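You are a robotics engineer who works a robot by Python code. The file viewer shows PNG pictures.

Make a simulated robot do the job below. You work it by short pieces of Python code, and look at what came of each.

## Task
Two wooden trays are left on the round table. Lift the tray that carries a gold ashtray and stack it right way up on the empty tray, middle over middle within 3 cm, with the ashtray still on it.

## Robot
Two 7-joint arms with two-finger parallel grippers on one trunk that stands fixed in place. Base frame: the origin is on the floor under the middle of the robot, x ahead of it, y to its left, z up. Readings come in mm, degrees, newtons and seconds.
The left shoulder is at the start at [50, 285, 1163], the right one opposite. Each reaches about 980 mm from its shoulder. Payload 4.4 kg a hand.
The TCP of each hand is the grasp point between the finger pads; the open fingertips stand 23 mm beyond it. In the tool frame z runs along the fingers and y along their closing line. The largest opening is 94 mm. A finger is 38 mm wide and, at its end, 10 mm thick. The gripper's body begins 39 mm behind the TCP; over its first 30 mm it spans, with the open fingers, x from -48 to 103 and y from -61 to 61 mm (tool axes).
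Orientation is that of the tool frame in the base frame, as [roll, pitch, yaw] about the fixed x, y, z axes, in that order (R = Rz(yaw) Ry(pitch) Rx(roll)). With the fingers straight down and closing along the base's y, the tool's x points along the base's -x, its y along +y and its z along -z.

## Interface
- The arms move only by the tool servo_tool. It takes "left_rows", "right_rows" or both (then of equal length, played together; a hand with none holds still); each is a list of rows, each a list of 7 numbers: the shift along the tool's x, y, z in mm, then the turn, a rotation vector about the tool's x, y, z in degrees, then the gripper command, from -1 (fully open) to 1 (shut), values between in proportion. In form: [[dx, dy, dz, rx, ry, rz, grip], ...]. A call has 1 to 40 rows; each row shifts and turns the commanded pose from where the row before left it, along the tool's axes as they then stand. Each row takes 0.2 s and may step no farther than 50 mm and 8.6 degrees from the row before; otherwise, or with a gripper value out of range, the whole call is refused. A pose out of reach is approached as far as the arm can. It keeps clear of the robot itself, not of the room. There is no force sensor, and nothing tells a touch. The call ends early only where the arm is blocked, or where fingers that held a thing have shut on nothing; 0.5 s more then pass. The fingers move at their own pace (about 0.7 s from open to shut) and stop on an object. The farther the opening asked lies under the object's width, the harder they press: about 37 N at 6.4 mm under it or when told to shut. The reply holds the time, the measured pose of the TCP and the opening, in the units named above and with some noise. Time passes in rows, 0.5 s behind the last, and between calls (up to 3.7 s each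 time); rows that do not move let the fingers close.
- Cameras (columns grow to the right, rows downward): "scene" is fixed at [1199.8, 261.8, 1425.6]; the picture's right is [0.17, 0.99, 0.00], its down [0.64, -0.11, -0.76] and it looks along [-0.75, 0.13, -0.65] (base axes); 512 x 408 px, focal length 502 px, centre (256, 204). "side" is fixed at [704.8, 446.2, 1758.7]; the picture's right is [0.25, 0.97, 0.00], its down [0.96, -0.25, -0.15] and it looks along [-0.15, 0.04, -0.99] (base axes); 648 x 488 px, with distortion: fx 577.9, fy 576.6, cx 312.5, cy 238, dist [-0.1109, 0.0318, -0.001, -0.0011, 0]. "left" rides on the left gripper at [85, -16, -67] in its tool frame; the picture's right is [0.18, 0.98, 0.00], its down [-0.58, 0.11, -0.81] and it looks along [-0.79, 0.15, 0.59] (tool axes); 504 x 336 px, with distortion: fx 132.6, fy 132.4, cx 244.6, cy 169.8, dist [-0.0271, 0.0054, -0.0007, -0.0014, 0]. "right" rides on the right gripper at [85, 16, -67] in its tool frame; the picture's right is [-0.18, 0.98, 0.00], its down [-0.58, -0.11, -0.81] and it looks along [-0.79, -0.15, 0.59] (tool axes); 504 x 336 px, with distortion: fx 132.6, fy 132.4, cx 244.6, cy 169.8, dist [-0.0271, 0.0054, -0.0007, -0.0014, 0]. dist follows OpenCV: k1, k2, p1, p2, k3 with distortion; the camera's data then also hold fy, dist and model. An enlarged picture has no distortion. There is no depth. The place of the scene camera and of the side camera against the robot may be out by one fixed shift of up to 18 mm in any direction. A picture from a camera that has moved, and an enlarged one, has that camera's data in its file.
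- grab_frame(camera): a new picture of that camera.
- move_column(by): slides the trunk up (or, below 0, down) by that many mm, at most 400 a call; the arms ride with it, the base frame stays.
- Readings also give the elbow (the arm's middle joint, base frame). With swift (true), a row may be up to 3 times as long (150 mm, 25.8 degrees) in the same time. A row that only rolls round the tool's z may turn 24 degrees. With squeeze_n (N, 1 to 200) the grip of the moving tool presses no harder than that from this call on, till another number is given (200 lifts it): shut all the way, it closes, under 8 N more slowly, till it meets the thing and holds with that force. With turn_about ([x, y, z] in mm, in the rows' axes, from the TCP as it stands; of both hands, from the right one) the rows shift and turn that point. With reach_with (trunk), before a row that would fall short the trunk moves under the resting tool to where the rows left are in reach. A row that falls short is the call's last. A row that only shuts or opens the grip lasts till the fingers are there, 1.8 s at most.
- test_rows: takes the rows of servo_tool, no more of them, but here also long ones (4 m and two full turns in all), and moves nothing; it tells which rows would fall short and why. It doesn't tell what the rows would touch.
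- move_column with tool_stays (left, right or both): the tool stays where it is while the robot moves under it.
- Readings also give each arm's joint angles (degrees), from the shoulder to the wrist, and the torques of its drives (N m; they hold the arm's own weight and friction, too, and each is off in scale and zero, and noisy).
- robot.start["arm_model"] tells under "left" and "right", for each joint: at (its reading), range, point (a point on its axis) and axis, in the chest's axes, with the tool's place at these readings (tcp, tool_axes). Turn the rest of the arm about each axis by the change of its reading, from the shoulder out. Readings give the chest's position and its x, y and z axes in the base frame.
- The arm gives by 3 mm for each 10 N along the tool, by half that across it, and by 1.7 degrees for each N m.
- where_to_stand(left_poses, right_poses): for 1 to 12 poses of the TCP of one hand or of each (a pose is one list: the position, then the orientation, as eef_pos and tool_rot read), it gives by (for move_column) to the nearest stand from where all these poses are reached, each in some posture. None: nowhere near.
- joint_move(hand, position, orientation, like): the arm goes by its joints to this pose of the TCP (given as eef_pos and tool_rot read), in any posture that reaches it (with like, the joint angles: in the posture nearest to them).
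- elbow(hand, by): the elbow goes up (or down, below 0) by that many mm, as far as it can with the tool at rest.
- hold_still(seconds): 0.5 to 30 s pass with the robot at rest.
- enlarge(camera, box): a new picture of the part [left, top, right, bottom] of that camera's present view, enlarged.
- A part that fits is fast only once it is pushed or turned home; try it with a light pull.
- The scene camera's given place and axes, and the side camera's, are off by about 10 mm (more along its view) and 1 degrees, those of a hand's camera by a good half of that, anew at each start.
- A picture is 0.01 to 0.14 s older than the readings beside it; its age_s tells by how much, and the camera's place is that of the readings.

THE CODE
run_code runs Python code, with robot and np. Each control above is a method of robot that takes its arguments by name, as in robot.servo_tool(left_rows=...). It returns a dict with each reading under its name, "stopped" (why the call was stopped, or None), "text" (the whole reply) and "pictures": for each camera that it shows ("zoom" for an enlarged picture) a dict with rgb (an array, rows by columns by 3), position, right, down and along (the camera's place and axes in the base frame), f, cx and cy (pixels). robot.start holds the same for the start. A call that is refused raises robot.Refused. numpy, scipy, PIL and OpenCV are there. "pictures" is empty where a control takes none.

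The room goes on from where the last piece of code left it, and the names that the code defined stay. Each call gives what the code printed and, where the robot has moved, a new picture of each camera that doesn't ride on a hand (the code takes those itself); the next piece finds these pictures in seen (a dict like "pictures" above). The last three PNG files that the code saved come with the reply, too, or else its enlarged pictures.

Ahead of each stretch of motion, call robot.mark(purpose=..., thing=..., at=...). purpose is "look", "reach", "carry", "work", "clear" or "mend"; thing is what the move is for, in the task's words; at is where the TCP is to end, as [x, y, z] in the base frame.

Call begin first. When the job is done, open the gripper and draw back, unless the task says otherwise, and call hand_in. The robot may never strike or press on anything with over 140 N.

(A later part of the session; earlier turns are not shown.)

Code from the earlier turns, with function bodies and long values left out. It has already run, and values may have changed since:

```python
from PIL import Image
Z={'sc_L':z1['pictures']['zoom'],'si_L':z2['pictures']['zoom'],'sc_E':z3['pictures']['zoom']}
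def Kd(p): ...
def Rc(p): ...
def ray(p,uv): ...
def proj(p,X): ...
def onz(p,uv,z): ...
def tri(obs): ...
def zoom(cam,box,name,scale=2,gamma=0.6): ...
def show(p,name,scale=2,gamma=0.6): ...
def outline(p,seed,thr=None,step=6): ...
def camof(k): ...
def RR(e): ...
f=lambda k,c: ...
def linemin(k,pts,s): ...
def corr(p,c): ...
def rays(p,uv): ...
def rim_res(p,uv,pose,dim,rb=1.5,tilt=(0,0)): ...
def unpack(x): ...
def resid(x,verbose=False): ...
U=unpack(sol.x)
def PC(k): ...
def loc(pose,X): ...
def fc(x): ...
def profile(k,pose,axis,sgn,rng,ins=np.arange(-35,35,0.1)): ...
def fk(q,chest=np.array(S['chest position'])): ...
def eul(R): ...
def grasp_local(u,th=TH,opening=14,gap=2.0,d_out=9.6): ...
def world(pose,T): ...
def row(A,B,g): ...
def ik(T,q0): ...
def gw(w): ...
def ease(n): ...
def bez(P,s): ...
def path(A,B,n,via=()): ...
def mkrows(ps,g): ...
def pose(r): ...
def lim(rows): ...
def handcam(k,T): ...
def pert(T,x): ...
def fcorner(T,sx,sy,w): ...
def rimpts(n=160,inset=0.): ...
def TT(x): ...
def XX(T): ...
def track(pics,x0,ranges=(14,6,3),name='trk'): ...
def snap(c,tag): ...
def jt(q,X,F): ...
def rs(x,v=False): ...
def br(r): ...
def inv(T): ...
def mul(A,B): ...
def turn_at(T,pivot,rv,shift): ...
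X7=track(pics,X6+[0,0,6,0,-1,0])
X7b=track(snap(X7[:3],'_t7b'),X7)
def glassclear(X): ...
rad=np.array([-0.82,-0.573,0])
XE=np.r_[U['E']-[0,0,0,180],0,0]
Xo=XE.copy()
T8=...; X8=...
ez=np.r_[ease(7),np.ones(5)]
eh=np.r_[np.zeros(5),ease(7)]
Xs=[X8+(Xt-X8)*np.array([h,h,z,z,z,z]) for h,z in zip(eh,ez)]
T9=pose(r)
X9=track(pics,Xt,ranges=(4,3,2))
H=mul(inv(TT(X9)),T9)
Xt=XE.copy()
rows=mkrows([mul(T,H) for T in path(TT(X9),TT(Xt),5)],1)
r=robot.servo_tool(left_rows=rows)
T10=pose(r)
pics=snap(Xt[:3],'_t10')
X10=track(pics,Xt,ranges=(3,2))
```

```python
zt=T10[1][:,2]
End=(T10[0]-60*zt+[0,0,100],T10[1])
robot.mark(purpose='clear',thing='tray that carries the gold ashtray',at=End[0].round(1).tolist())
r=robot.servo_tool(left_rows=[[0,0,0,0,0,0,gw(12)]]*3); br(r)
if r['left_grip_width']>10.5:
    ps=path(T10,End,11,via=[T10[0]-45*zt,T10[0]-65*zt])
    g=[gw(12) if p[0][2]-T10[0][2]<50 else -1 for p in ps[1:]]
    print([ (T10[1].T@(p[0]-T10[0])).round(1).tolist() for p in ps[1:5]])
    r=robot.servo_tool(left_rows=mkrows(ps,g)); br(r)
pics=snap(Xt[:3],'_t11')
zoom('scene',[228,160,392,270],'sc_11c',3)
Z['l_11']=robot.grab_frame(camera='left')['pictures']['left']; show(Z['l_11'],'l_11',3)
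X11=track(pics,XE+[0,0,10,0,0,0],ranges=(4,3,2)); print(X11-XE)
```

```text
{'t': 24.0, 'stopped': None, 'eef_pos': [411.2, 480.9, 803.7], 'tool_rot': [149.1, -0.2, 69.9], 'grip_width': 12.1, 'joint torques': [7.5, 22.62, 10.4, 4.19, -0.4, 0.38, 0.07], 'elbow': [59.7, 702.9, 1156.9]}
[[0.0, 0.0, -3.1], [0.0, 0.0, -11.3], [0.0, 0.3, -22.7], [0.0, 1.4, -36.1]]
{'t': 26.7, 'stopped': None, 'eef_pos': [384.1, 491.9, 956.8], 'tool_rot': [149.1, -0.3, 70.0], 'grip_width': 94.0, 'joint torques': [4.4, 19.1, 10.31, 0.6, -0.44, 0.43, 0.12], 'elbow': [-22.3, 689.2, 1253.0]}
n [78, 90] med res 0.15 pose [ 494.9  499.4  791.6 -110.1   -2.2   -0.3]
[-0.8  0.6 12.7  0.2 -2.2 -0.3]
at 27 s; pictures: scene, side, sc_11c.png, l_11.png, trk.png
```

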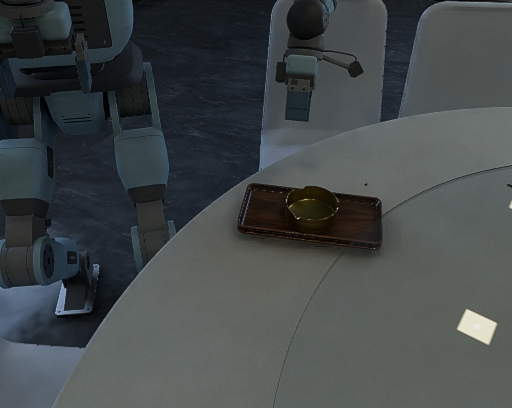

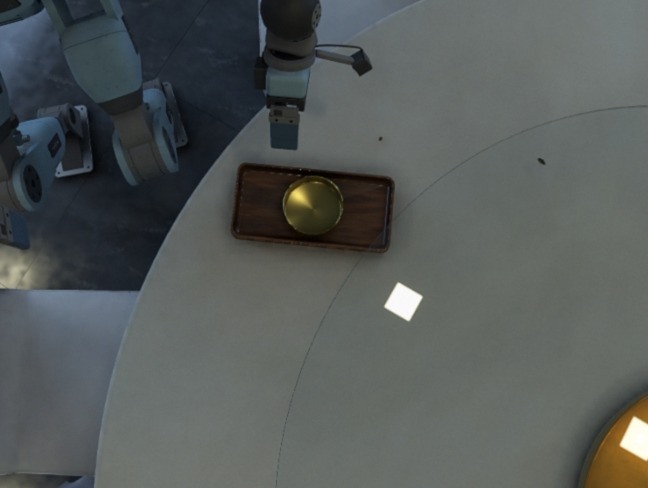

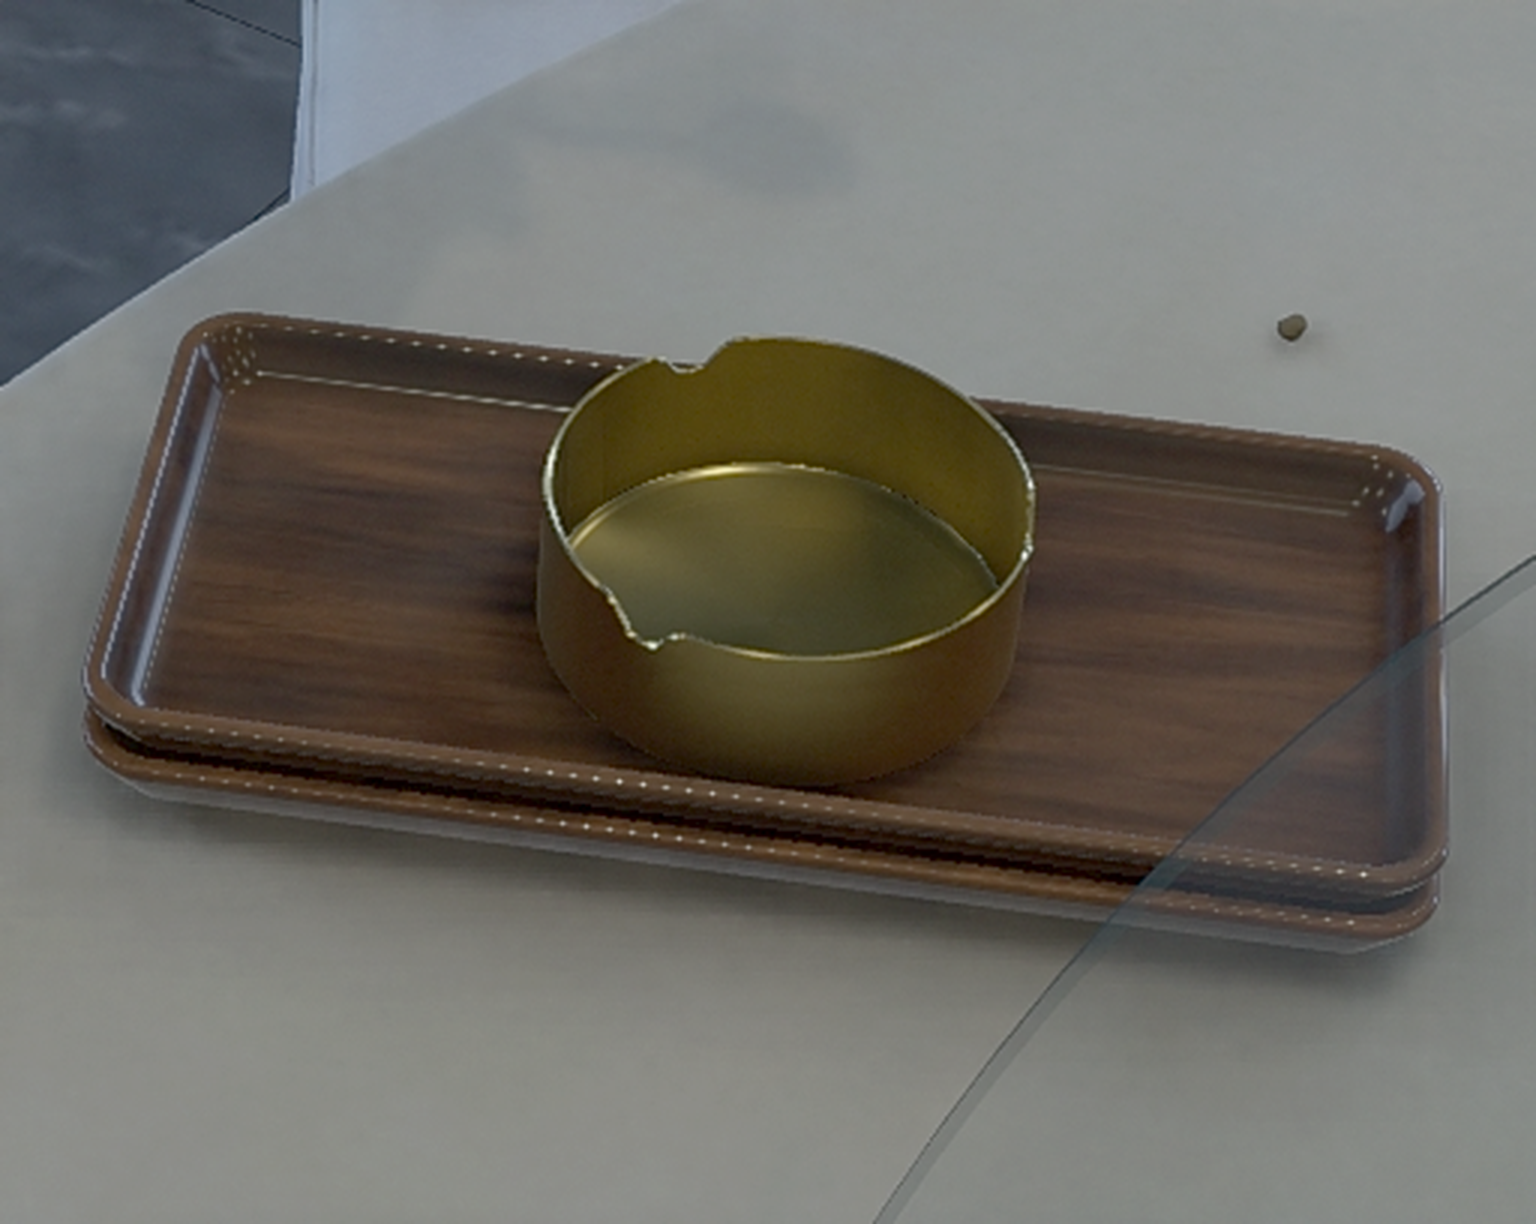

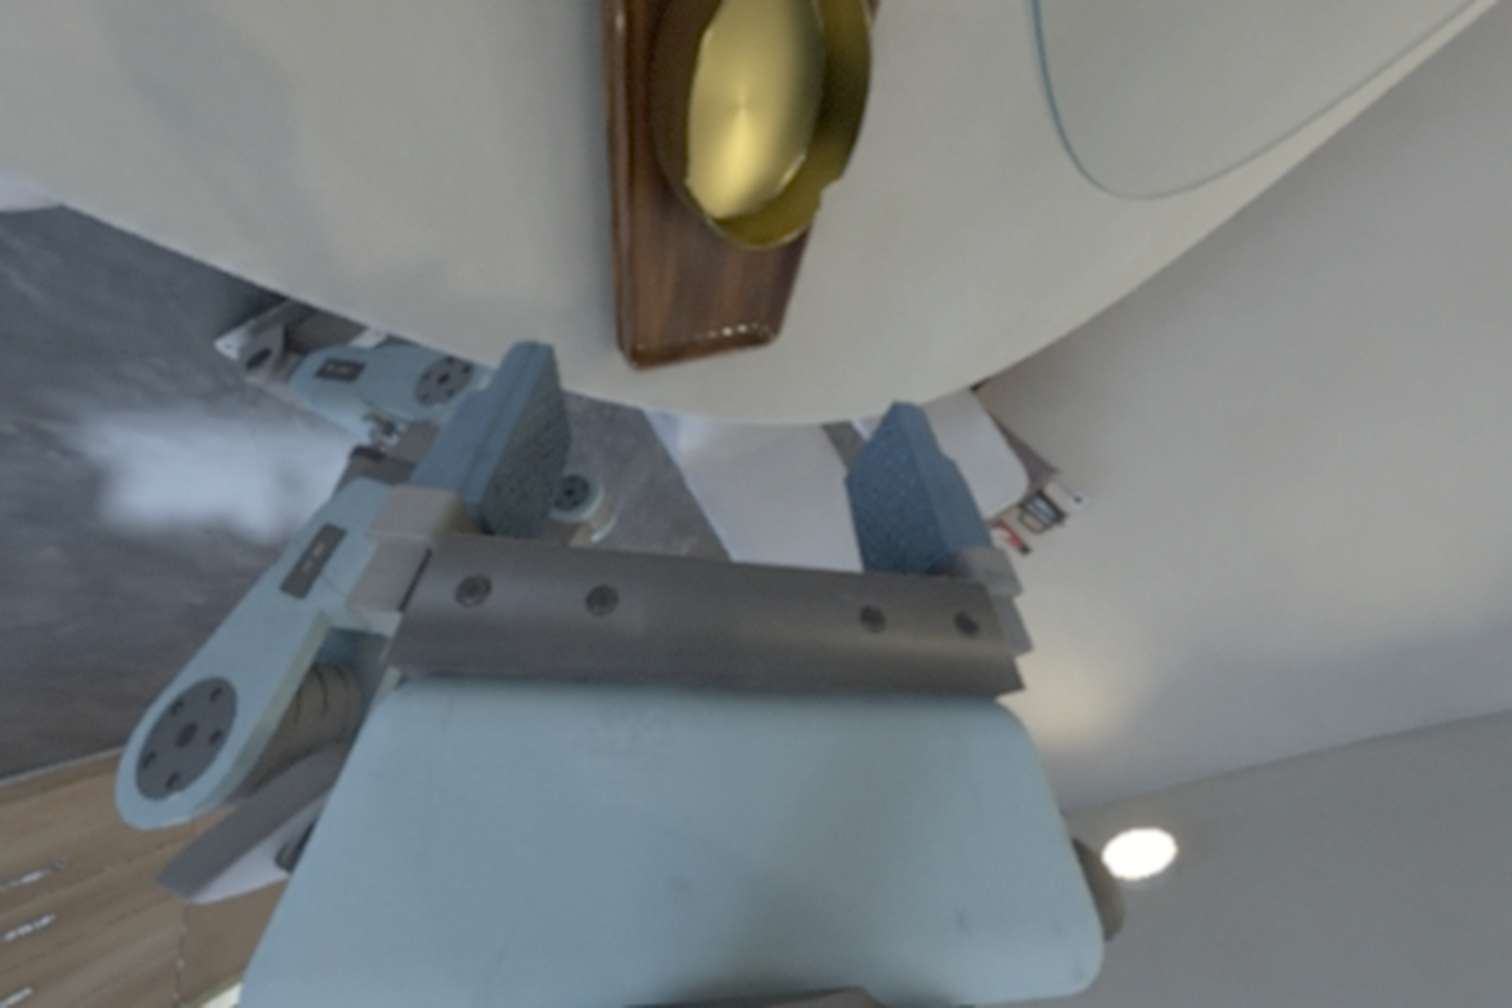

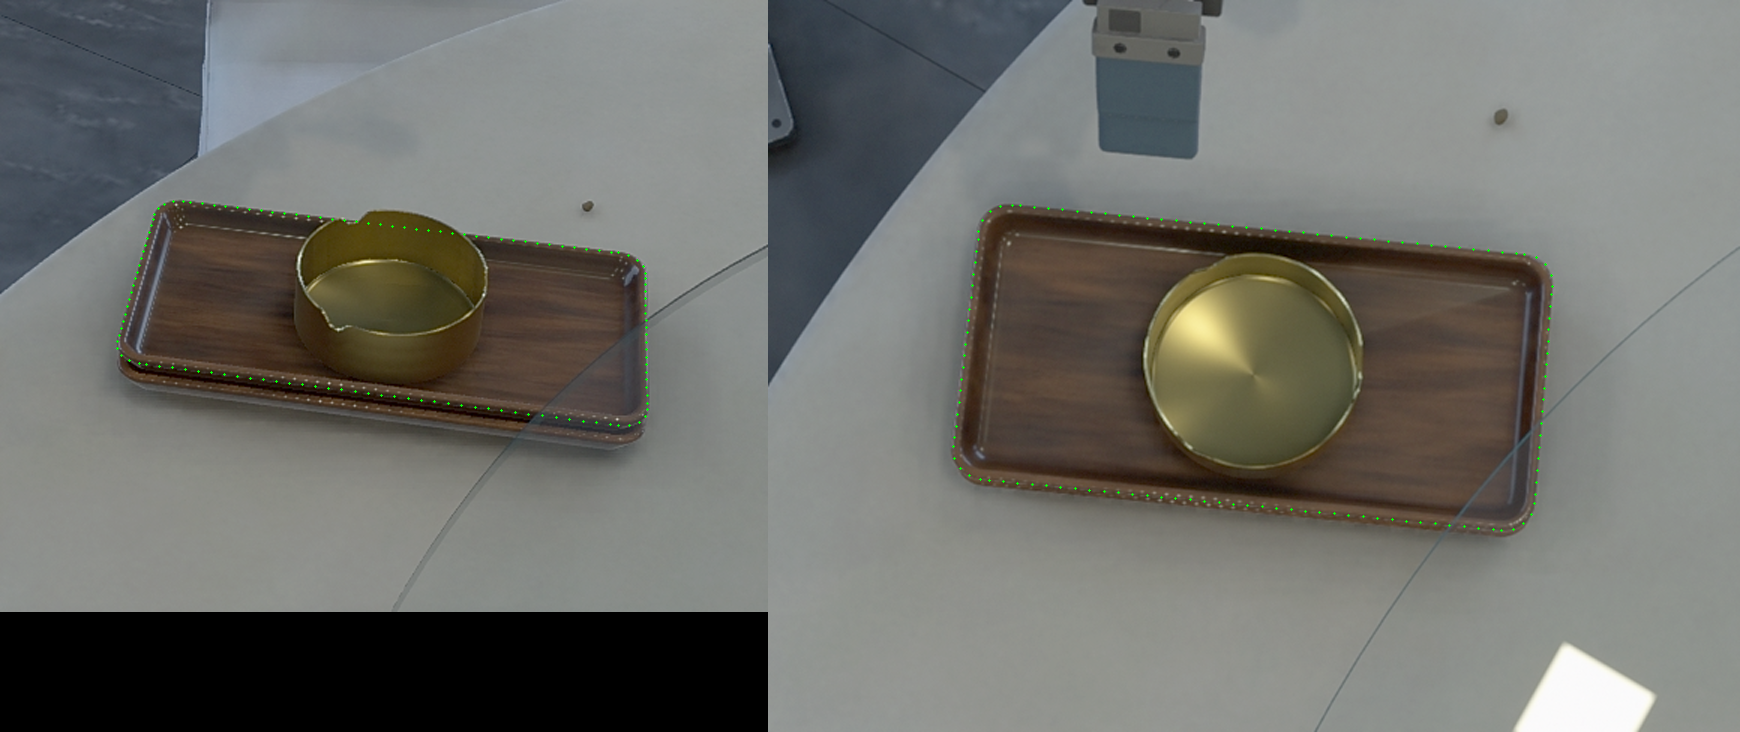

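```python
p=robot.enlarge(camera='scene',box=[225,160,395,280])['pictures']['zoom']
a=Z['sc_E']['rgb'].mean(2); b=p['rgb'].mean(2)
Image.fromarray((255*(np.stack([a,b,b],2)/255)**0.6).astype(np.uint8)).resize((1280,1020),Image.LANCZOS).save('ov.png')
X12=track(snap(Xt[:3],'_t12'),X11,ranges=(3,2)); print(X12-XE)
```

```text
n [78, 90] med res 0.15 pose [ 494.9  499.4  791.7 -110.1   -2.    -0.3]
[-0.8  0.7 12.8  0.2 -2.  -0.3]
at 27 s; pictures: ov.png, trk.png
```

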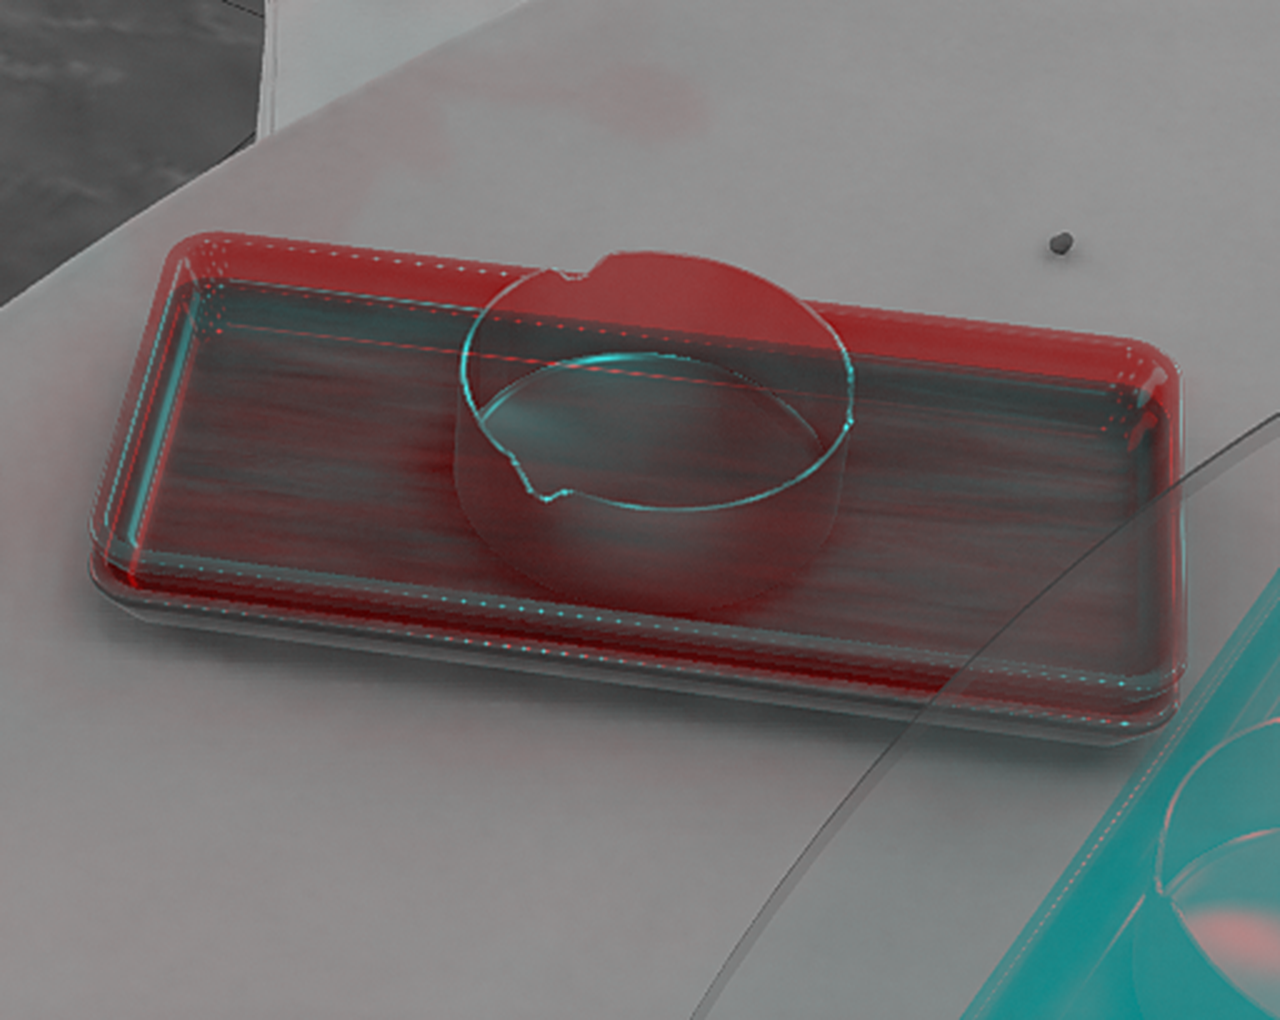

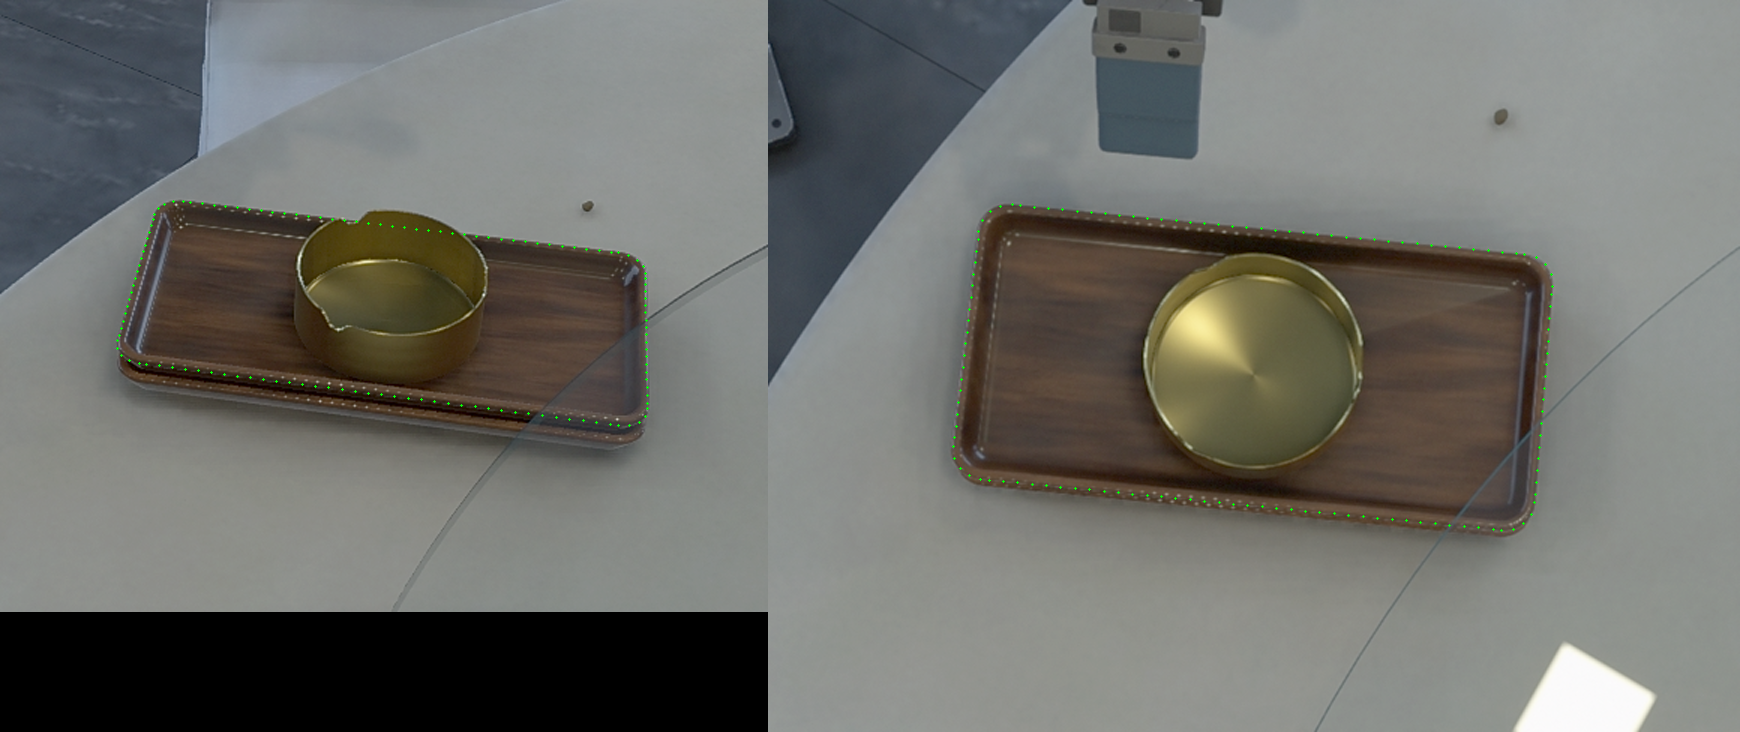

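Request:
hand_in()

```text
Handed in.
```

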